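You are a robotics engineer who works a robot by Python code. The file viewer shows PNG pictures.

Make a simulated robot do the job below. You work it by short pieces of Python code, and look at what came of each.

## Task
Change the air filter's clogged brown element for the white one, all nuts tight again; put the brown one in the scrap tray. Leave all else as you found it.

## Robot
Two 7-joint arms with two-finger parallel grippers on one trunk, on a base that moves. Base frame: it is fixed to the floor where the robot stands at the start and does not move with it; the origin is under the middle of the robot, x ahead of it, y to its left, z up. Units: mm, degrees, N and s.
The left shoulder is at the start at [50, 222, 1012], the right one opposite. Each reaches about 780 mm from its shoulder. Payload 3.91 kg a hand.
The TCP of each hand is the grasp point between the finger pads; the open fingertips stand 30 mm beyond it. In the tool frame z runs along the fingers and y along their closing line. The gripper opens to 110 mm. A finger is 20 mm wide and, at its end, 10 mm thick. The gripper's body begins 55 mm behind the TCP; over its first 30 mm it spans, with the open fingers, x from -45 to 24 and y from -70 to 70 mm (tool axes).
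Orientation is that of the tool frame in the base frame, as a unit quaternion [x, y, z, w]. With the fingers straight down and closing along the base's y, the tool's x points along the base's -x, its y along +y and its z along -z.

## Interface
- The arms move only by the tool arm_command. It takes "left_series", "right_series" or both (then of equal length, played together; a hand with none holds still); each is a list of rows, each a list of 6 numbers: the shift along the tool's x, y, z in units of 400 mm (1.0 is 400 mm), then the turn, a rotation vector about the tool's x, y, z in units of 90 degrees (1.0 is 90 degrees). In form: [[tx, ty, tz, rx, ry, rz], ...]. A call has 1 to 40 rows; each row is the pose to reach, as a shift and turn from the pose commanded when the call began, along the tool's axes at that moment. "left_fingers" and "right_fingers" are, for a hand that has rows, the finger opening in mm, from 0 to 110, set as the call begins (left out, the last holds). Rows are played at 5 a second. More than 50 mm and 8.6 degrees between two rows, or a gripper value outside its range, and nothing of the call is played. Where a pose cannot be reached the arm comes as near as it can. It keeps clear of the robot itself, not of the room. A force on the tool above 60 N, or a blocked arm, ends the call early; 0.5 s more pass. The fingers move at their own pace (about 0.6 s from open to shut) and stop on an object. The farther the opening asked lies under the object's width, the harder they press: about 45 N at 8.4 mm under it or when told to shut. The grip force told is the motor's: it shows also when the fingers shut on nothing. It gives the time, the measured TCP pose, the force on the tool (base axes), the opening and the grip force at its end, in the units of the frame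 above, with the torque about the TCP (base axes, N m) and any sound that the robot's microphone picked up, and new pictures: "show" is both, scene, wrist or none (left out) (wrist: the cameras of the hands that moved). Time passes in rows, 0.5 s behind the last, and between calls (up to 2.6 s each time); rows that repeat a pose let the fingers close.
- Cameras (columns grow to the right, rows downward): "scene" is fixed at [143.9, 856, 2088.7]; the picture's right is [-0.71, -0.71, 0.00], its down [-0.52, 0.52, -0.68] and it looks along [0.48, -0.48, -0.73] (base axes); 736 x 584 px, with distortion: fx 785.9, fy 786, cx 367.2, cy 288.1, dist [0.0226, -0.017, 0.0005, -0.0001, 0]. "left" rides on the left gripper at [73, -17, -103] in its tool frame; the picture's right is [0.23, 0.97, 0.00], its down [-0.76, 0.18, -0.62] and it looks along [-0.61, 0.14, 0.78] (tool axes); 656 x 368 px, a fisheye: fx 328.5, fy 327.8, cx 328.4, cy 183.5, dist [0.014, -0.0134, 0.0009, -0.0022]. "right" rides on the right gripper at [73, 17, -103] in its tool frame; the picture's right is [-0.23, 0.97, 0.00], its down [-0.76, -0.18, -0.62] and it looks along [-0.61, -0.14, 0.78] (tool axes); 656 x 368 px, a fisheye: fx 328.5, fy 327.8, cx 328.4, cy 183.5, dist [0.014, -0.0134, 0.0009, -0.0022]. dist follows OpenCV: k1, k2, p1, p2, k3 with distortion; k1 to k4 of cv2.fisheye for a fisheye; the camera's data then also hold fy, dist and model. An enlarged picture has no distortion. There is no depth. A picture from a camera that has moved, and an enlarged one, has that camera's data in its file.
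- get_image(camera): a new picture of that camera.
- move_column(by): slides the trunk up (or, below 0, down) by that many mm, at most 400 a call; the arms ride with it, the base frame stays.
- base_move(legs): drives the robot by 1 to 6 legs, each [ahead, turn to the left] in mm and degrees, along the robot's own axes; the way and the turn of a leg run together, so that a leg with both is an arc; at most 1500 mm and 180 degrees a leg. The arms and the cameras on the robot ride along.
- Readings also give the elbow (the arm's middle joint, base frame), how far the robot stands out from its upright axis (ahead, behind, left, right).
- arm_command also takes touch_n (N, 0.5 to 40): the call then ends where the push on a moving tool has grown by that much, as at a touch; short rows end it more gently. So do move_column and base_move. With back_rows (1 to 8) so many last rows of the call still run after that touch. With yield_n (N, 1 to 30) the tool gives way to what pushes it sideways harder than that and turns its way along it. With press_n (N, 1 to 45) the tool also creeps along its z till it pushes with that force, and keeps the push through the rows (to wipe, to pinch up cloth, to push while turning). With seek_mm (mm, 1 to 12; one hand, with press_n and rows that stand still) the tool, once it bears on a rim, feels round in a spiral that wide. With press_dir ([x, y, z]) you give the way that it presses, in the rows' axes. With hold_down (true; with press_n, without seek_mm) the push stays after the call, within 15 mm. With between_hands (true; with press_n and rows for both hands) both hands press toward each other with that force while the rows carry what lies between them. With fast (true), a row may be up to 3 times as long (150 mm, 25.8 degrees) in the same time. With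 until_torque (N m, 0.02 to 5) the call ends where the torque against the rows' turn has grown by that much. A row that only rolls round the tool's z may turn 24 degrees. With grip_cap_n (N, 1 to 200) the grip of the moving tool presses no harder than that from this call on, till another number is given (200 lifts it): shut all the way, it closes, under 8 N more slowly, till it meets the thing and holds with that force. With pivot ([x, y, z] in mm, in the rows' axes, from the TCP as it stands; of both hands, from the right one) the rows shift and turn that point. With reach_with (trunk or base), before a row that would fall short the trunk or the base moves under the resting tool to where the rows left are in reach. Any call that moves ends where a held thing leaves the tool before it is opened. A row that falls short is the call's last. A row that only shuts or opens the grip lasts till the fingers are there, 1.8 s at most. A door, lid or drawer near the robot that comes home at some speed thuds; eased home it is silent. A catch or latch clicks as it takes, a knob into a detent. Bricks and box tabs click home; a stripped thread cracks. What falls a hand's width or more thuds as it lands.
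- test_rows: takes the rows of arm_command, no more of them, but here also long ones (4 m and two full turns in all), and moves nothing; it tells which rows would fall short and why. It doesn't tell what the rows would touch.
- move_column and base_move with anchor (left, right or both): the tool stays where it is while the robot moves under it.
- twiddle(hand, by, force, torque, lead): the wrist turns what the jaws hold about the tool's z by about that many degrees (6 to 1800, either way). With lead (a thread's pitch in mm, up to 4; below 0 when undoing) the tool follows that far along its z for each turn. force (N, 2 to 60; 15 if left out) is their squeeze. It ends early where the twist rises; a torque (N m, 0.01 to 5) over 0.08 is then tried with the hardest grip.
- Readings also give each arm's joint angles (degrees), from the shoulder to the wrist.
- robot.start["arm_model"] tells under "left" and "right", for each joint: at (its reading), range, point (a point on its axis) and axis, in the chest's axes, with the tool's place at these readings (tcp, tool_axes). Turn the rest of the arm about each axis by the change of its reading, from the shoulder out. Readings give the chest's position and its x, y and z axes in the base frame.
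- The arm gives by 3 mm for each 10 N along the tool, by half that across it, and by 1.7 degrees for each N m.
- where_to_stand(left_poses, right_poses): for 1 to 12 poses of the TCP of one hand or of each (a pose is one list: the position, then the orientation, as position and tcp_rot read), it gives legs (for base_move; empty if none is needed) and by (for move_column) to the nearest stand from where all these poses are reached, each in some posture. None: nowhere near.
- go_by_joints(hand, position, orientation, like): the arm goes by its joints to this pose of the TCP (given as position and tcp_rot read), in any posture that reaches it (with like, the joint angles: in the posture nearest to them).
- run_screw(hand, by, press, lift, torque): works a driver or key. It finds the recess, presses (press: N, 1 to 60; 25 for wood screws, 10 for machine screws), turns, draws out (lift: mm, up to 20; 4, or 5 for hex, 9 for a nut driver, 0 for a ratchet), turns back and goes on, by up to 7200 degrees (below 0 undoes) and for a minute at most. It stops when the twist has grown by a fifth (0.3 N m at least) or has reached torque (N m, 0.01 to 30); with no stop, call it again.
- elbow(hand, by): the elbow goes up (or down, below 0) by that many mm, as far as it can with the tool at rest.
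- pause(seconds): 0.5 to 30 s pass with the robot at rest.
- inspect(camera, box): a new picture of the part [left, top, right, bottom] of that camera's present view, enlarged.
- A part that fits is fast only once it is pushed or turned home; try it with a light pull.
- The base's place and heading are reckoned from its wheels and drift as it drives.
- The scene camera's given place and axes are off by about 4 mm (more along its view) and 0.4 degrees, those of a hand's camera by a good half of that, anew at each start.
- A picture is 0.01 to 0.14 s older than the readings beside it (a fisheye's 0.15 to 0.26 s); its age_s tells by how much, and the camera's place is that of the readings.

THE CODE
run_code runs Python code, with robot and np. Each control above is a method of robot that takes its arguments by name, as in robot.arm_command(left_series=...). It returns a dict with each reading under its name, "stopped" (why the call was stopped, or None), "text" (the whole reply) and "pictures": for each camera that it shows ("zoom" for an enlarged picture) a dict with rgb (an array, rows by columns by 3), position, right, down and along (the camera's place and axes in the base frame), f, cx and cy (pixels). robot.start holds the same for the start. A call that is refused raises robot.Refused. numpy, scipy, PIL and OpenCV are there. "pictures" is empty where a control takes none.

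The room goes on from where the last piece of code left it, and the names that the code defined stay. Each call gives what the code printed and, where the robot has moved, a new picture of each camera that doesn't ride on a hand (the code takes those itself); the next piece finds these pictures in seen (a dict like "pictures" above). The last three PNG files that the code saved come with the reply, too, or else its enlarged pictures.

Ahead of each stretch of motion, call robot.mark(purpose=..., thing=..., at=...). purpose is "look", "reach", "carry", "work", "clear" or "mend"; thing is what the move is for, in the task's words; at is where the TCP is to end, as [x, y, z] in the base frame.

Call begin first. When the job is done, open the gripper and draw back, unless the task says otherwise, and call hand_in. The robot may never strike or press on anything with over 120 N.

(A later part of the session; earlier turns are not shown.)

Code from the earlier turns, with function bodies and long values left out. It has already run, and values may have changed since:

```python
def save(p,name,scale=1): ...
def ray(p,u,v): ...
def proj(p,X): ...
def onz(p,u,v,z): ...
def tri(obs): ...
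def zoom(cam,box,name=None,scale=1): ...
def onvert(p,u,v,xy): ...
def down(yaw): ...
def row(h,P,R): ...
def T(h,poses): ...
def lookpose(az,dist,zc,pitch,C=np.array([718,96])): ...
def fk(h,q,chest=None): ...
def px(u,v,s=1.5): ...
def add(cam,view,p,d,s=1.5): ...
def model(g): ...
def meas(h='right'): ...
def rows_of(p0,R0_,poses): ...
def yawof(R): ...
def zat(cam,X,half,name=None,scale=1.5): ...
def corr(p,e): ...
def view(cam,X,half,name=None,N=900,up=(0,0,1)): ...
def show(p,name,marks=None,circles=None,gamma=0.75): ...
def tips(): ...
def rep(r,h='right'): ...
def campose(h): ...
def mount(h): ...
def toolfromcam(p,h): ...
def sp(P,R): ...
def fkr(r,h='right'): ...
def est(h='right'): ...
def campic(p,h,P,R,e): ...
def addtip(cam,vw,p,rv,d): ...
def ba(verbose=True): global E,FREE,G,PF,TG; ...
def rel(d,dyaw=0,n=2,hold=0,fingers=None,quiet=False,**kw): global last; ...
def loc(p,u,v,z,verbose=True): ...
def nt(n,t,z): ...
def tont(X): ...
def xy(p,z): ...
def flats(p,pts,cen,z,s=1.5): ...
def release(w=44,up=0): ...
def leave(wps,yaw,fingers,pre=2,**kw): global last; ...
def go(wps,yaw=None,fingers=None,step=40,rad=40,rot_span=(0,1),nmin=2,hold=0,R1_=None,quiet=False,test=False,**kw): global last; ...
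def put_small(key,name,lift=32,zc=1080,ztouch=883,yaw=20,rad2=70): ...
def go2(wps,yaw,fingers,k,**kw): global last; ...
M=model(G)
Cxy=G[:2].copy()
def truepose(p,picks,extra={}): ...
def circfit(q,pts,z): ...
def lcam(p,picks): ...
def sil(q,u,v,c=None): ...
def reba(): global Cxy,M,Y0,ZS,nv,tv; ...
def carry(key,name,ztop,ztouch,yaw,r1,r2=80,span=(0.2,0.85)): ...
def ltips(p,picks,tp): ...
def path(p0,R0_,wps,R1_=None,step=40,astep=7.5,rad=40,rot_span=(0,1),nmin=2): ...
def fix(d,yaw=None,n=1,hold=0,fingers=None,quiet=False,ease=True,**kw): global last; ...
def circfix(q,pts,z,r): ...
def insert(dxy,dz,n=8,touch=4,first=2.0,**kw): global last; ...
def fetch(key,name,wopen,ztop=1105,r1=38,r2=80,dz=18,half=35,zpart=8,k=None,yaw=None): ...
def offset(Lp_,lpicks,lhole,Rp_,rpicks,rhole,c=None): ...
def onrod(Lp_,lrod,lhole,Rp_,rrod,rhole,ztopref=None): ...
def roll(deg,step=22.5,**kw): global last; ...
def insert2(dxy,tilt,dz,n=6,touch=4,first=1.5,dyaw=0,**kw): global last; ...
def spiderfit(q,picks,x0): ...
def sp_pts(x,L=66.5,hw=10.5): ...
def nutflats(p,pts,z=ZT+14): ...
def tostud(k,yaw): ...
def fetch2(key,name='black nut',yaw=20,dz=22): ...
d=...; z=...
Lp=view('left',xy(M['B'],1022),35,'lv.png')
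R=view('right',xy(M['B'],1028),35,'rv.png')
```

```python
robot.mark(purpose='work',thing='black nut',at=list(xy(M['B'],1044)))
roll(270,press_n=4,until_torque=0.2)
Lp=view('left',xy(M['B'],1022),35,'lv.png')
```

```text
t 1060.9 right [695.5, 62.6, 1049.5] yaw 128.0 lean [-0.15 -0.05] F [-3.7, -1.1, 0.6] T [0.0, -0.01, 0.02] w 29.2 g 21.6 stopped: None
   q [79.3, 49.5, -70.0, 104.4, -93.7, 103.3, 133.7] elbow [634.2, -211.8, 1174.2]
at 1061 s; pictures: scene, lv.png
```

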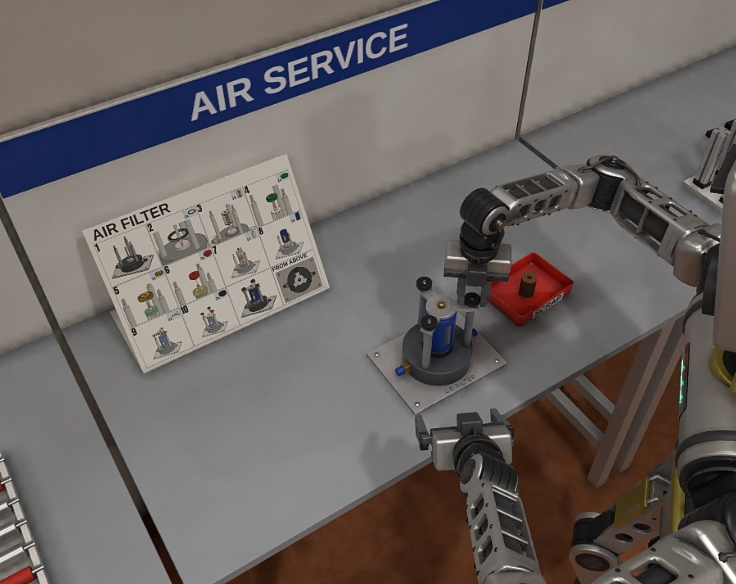

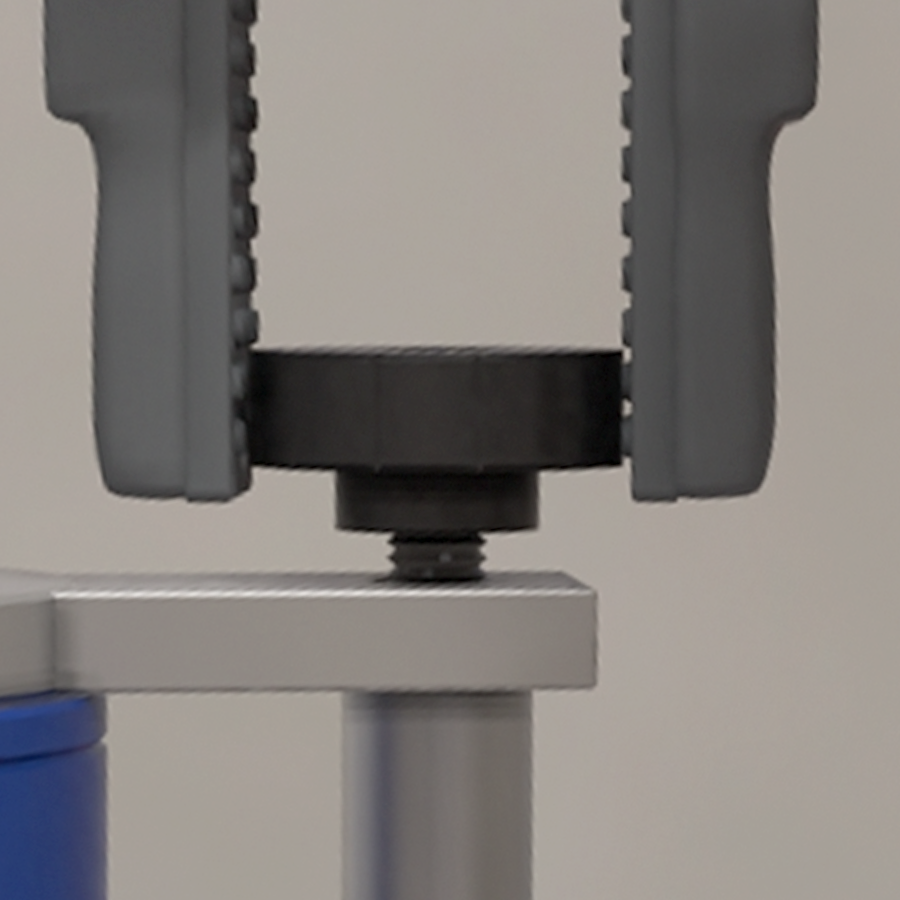

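```python
last=robot.twiddle(hand='right',by=1440,force=15,torque=0.3,lead=1.05); rep(last)
Lp=view('left',xy(M['B'],1022),35,'lv0.png')
if last['stopped'] is None:
    last=robot.twiddle(hand='right',by=360,force=15,torque=0.3,lead=1.05); rep(last)
Lp=view('left',xy(M['B'],1022),35,'lv.png')
R=view('right',xy(M['B'],1024),35,'rv.png')
```

```text
t 1129.0 right [694.3, 62.7, 1043.9] yaw 107.4 lean [-0.66 -0.51] F [-0.4, 0.4, 0.6] T [0.01, 0.0, 0.04] w 45.4 g 0.0 stopped: None
   q [67.8, 45.4, -55.1, 103.9, -100.6, 111.9, 152.9] elbow [630.9, -197.2, 1130.4]
   >> fingers rolled: 1100.0
   >> strokes: 7
t 1164.2 right [694.5, 62.4, 1043.6] yaw -97.9 lean [-0.94 -0.67] F [0.0, -0.2, -0.4] T [-0.02, -0.01, -0.03] w 45.6 g 0.0 stopped: the twist at the wrist rose to the torque asked for
   q [72.3, 47.1, -61.3, 103.7, -97.5, 108.5, -1.2] elbow [631.9, -203.4, 1150.5]
   >> fingers rolled: 263.0
   >> strokes: 4
   >> stopped: the twist at the wrist rose to the torque asked for
at 1164 s; pictures: scene, lv0.png, lv.png, rv.png
```

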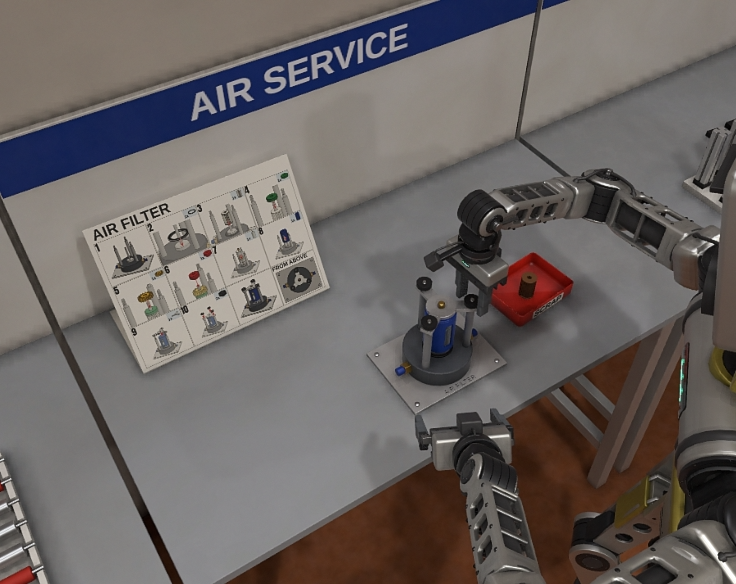

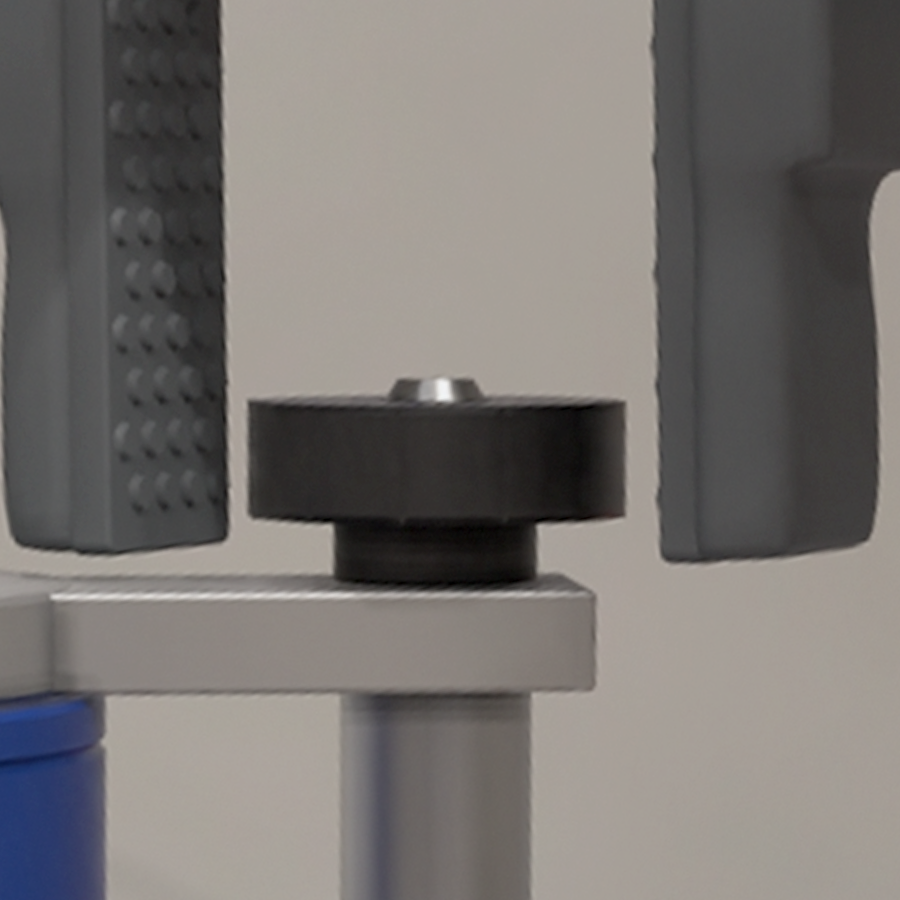

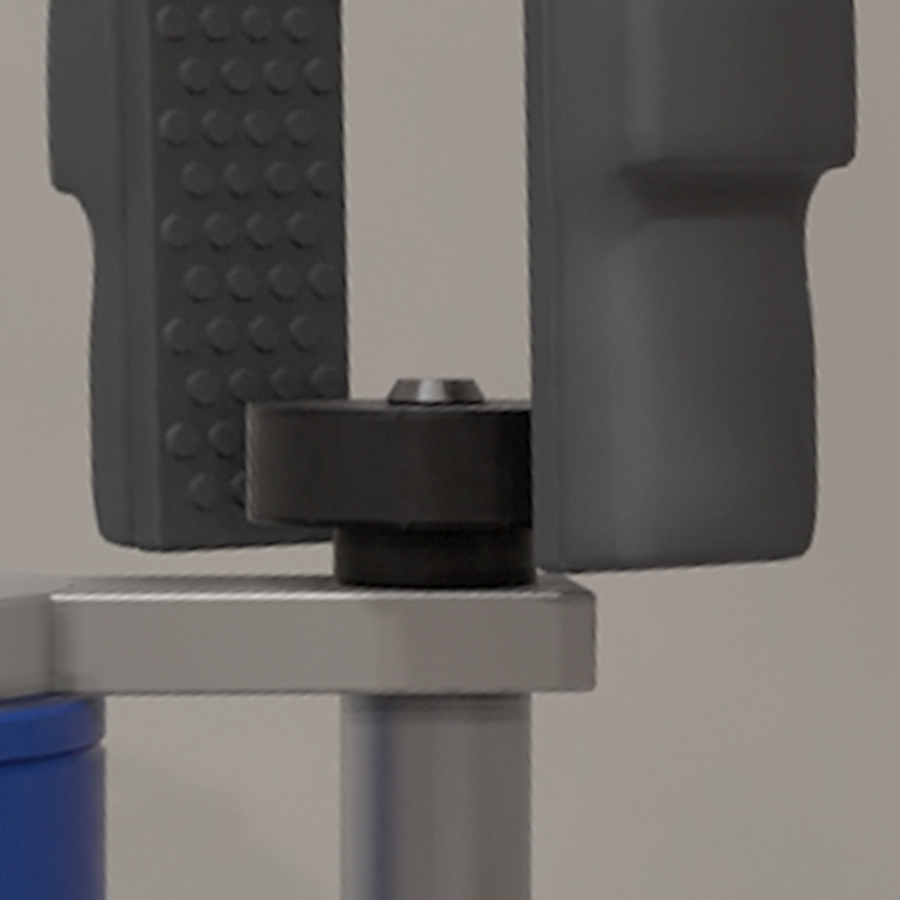

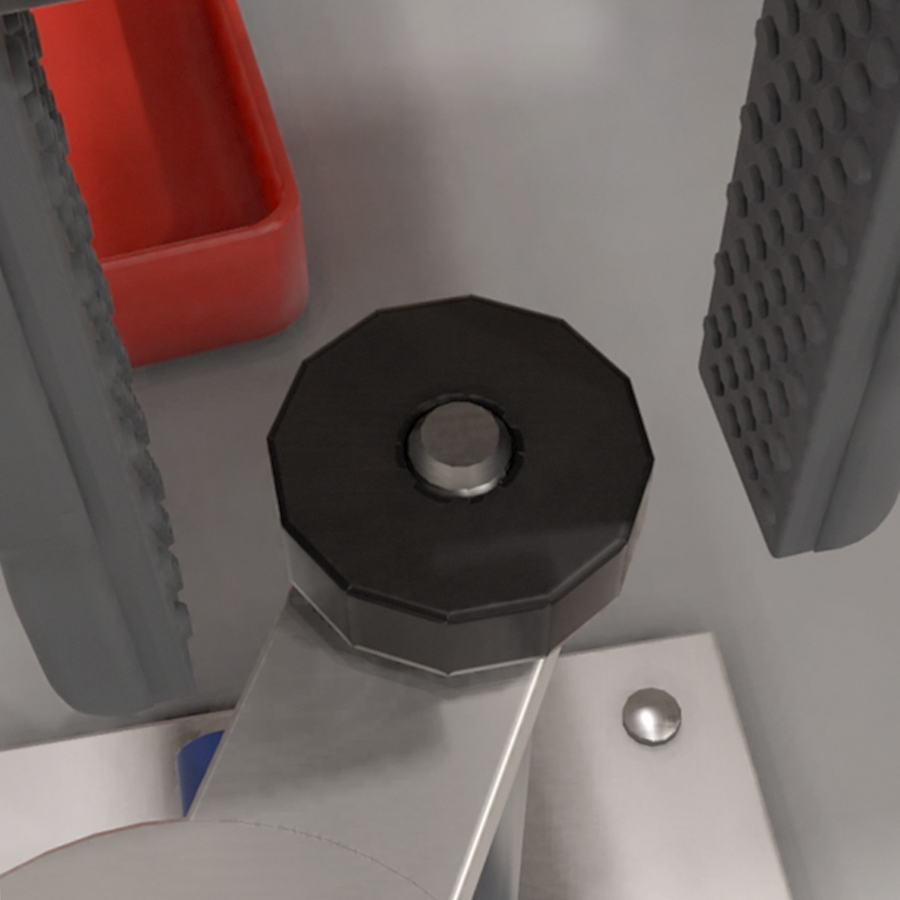

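```python
p0,R0_=est(); end=np.array([590,-70,1135.])
robot.mark(purpose='clear',thing='black nut',at=list(end))
go([xy(p0,1120),end],yaw=yawof(R0_),rad=[45],fingers=70)
Lp=view('left',xy(Cxy,965),105,'lv.png')
L2=view('left',xy(Cxy,1015),75,'lv2.png')
S=view('scene',[725,-20,900],270,'sv.png')
```

```text
t 1166.3 right [590.3, -69.5, 1135.0] yaw -97.9 lean [-0.09 -0.08] F [0.7, -0.2, 0.2] T [-0.01, -0.03, 0.02] w 69.9 g 0.1 stopped: None
   q [95.6, 78.1, -67.1, 132.8, -68.8, 109.6, 5.0] elbow [557.9, -335.9, 1220.0]
   err [0.28 1.27 0.41] rows 9
at 1166 s; pictures: scene, lv.png, lv2.png, sv.png
```

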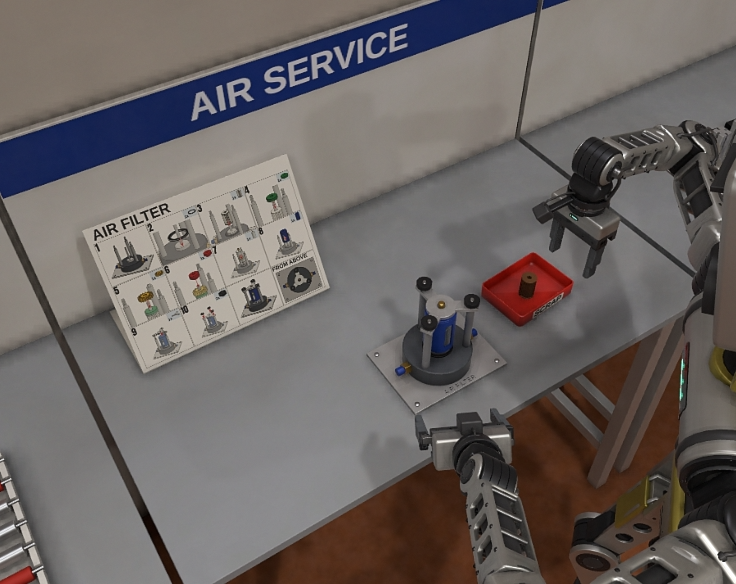

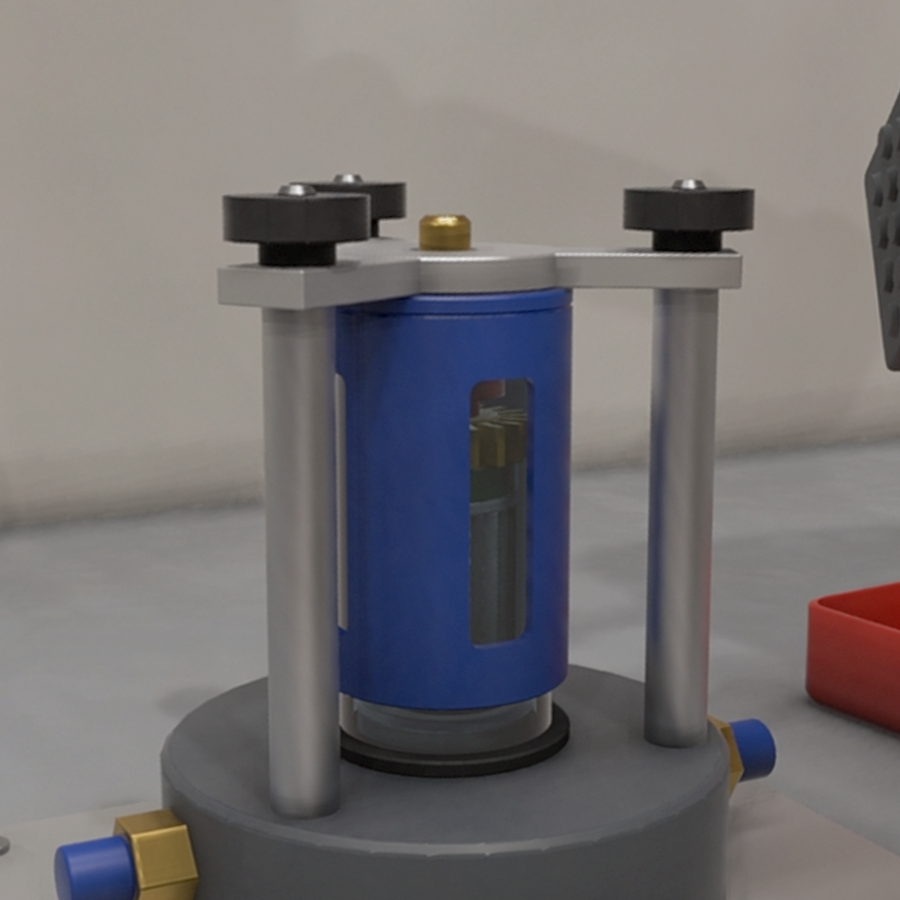

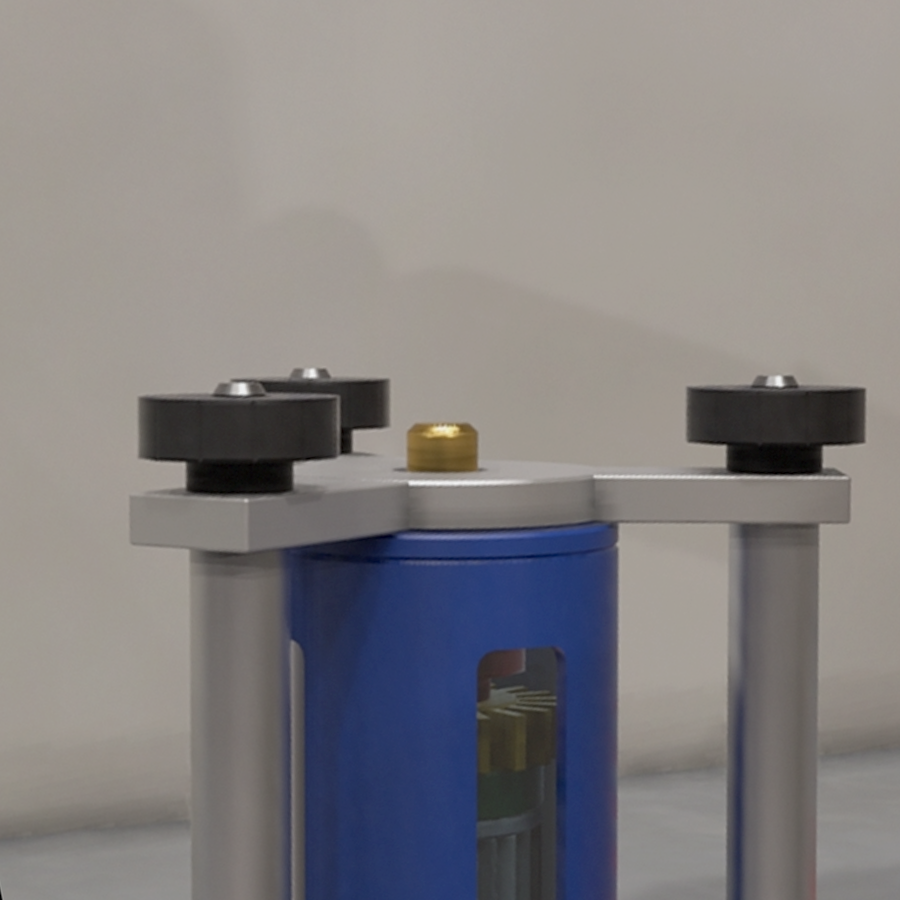

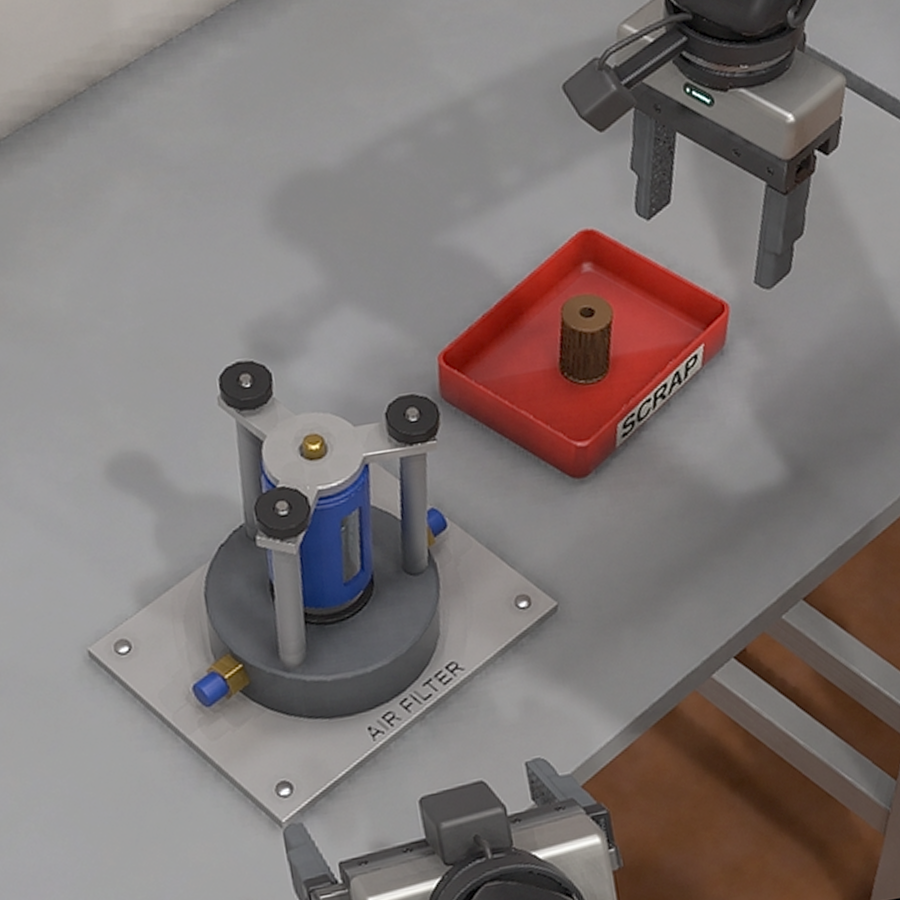

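Request:
hand_in()

```text
Handed in.
```

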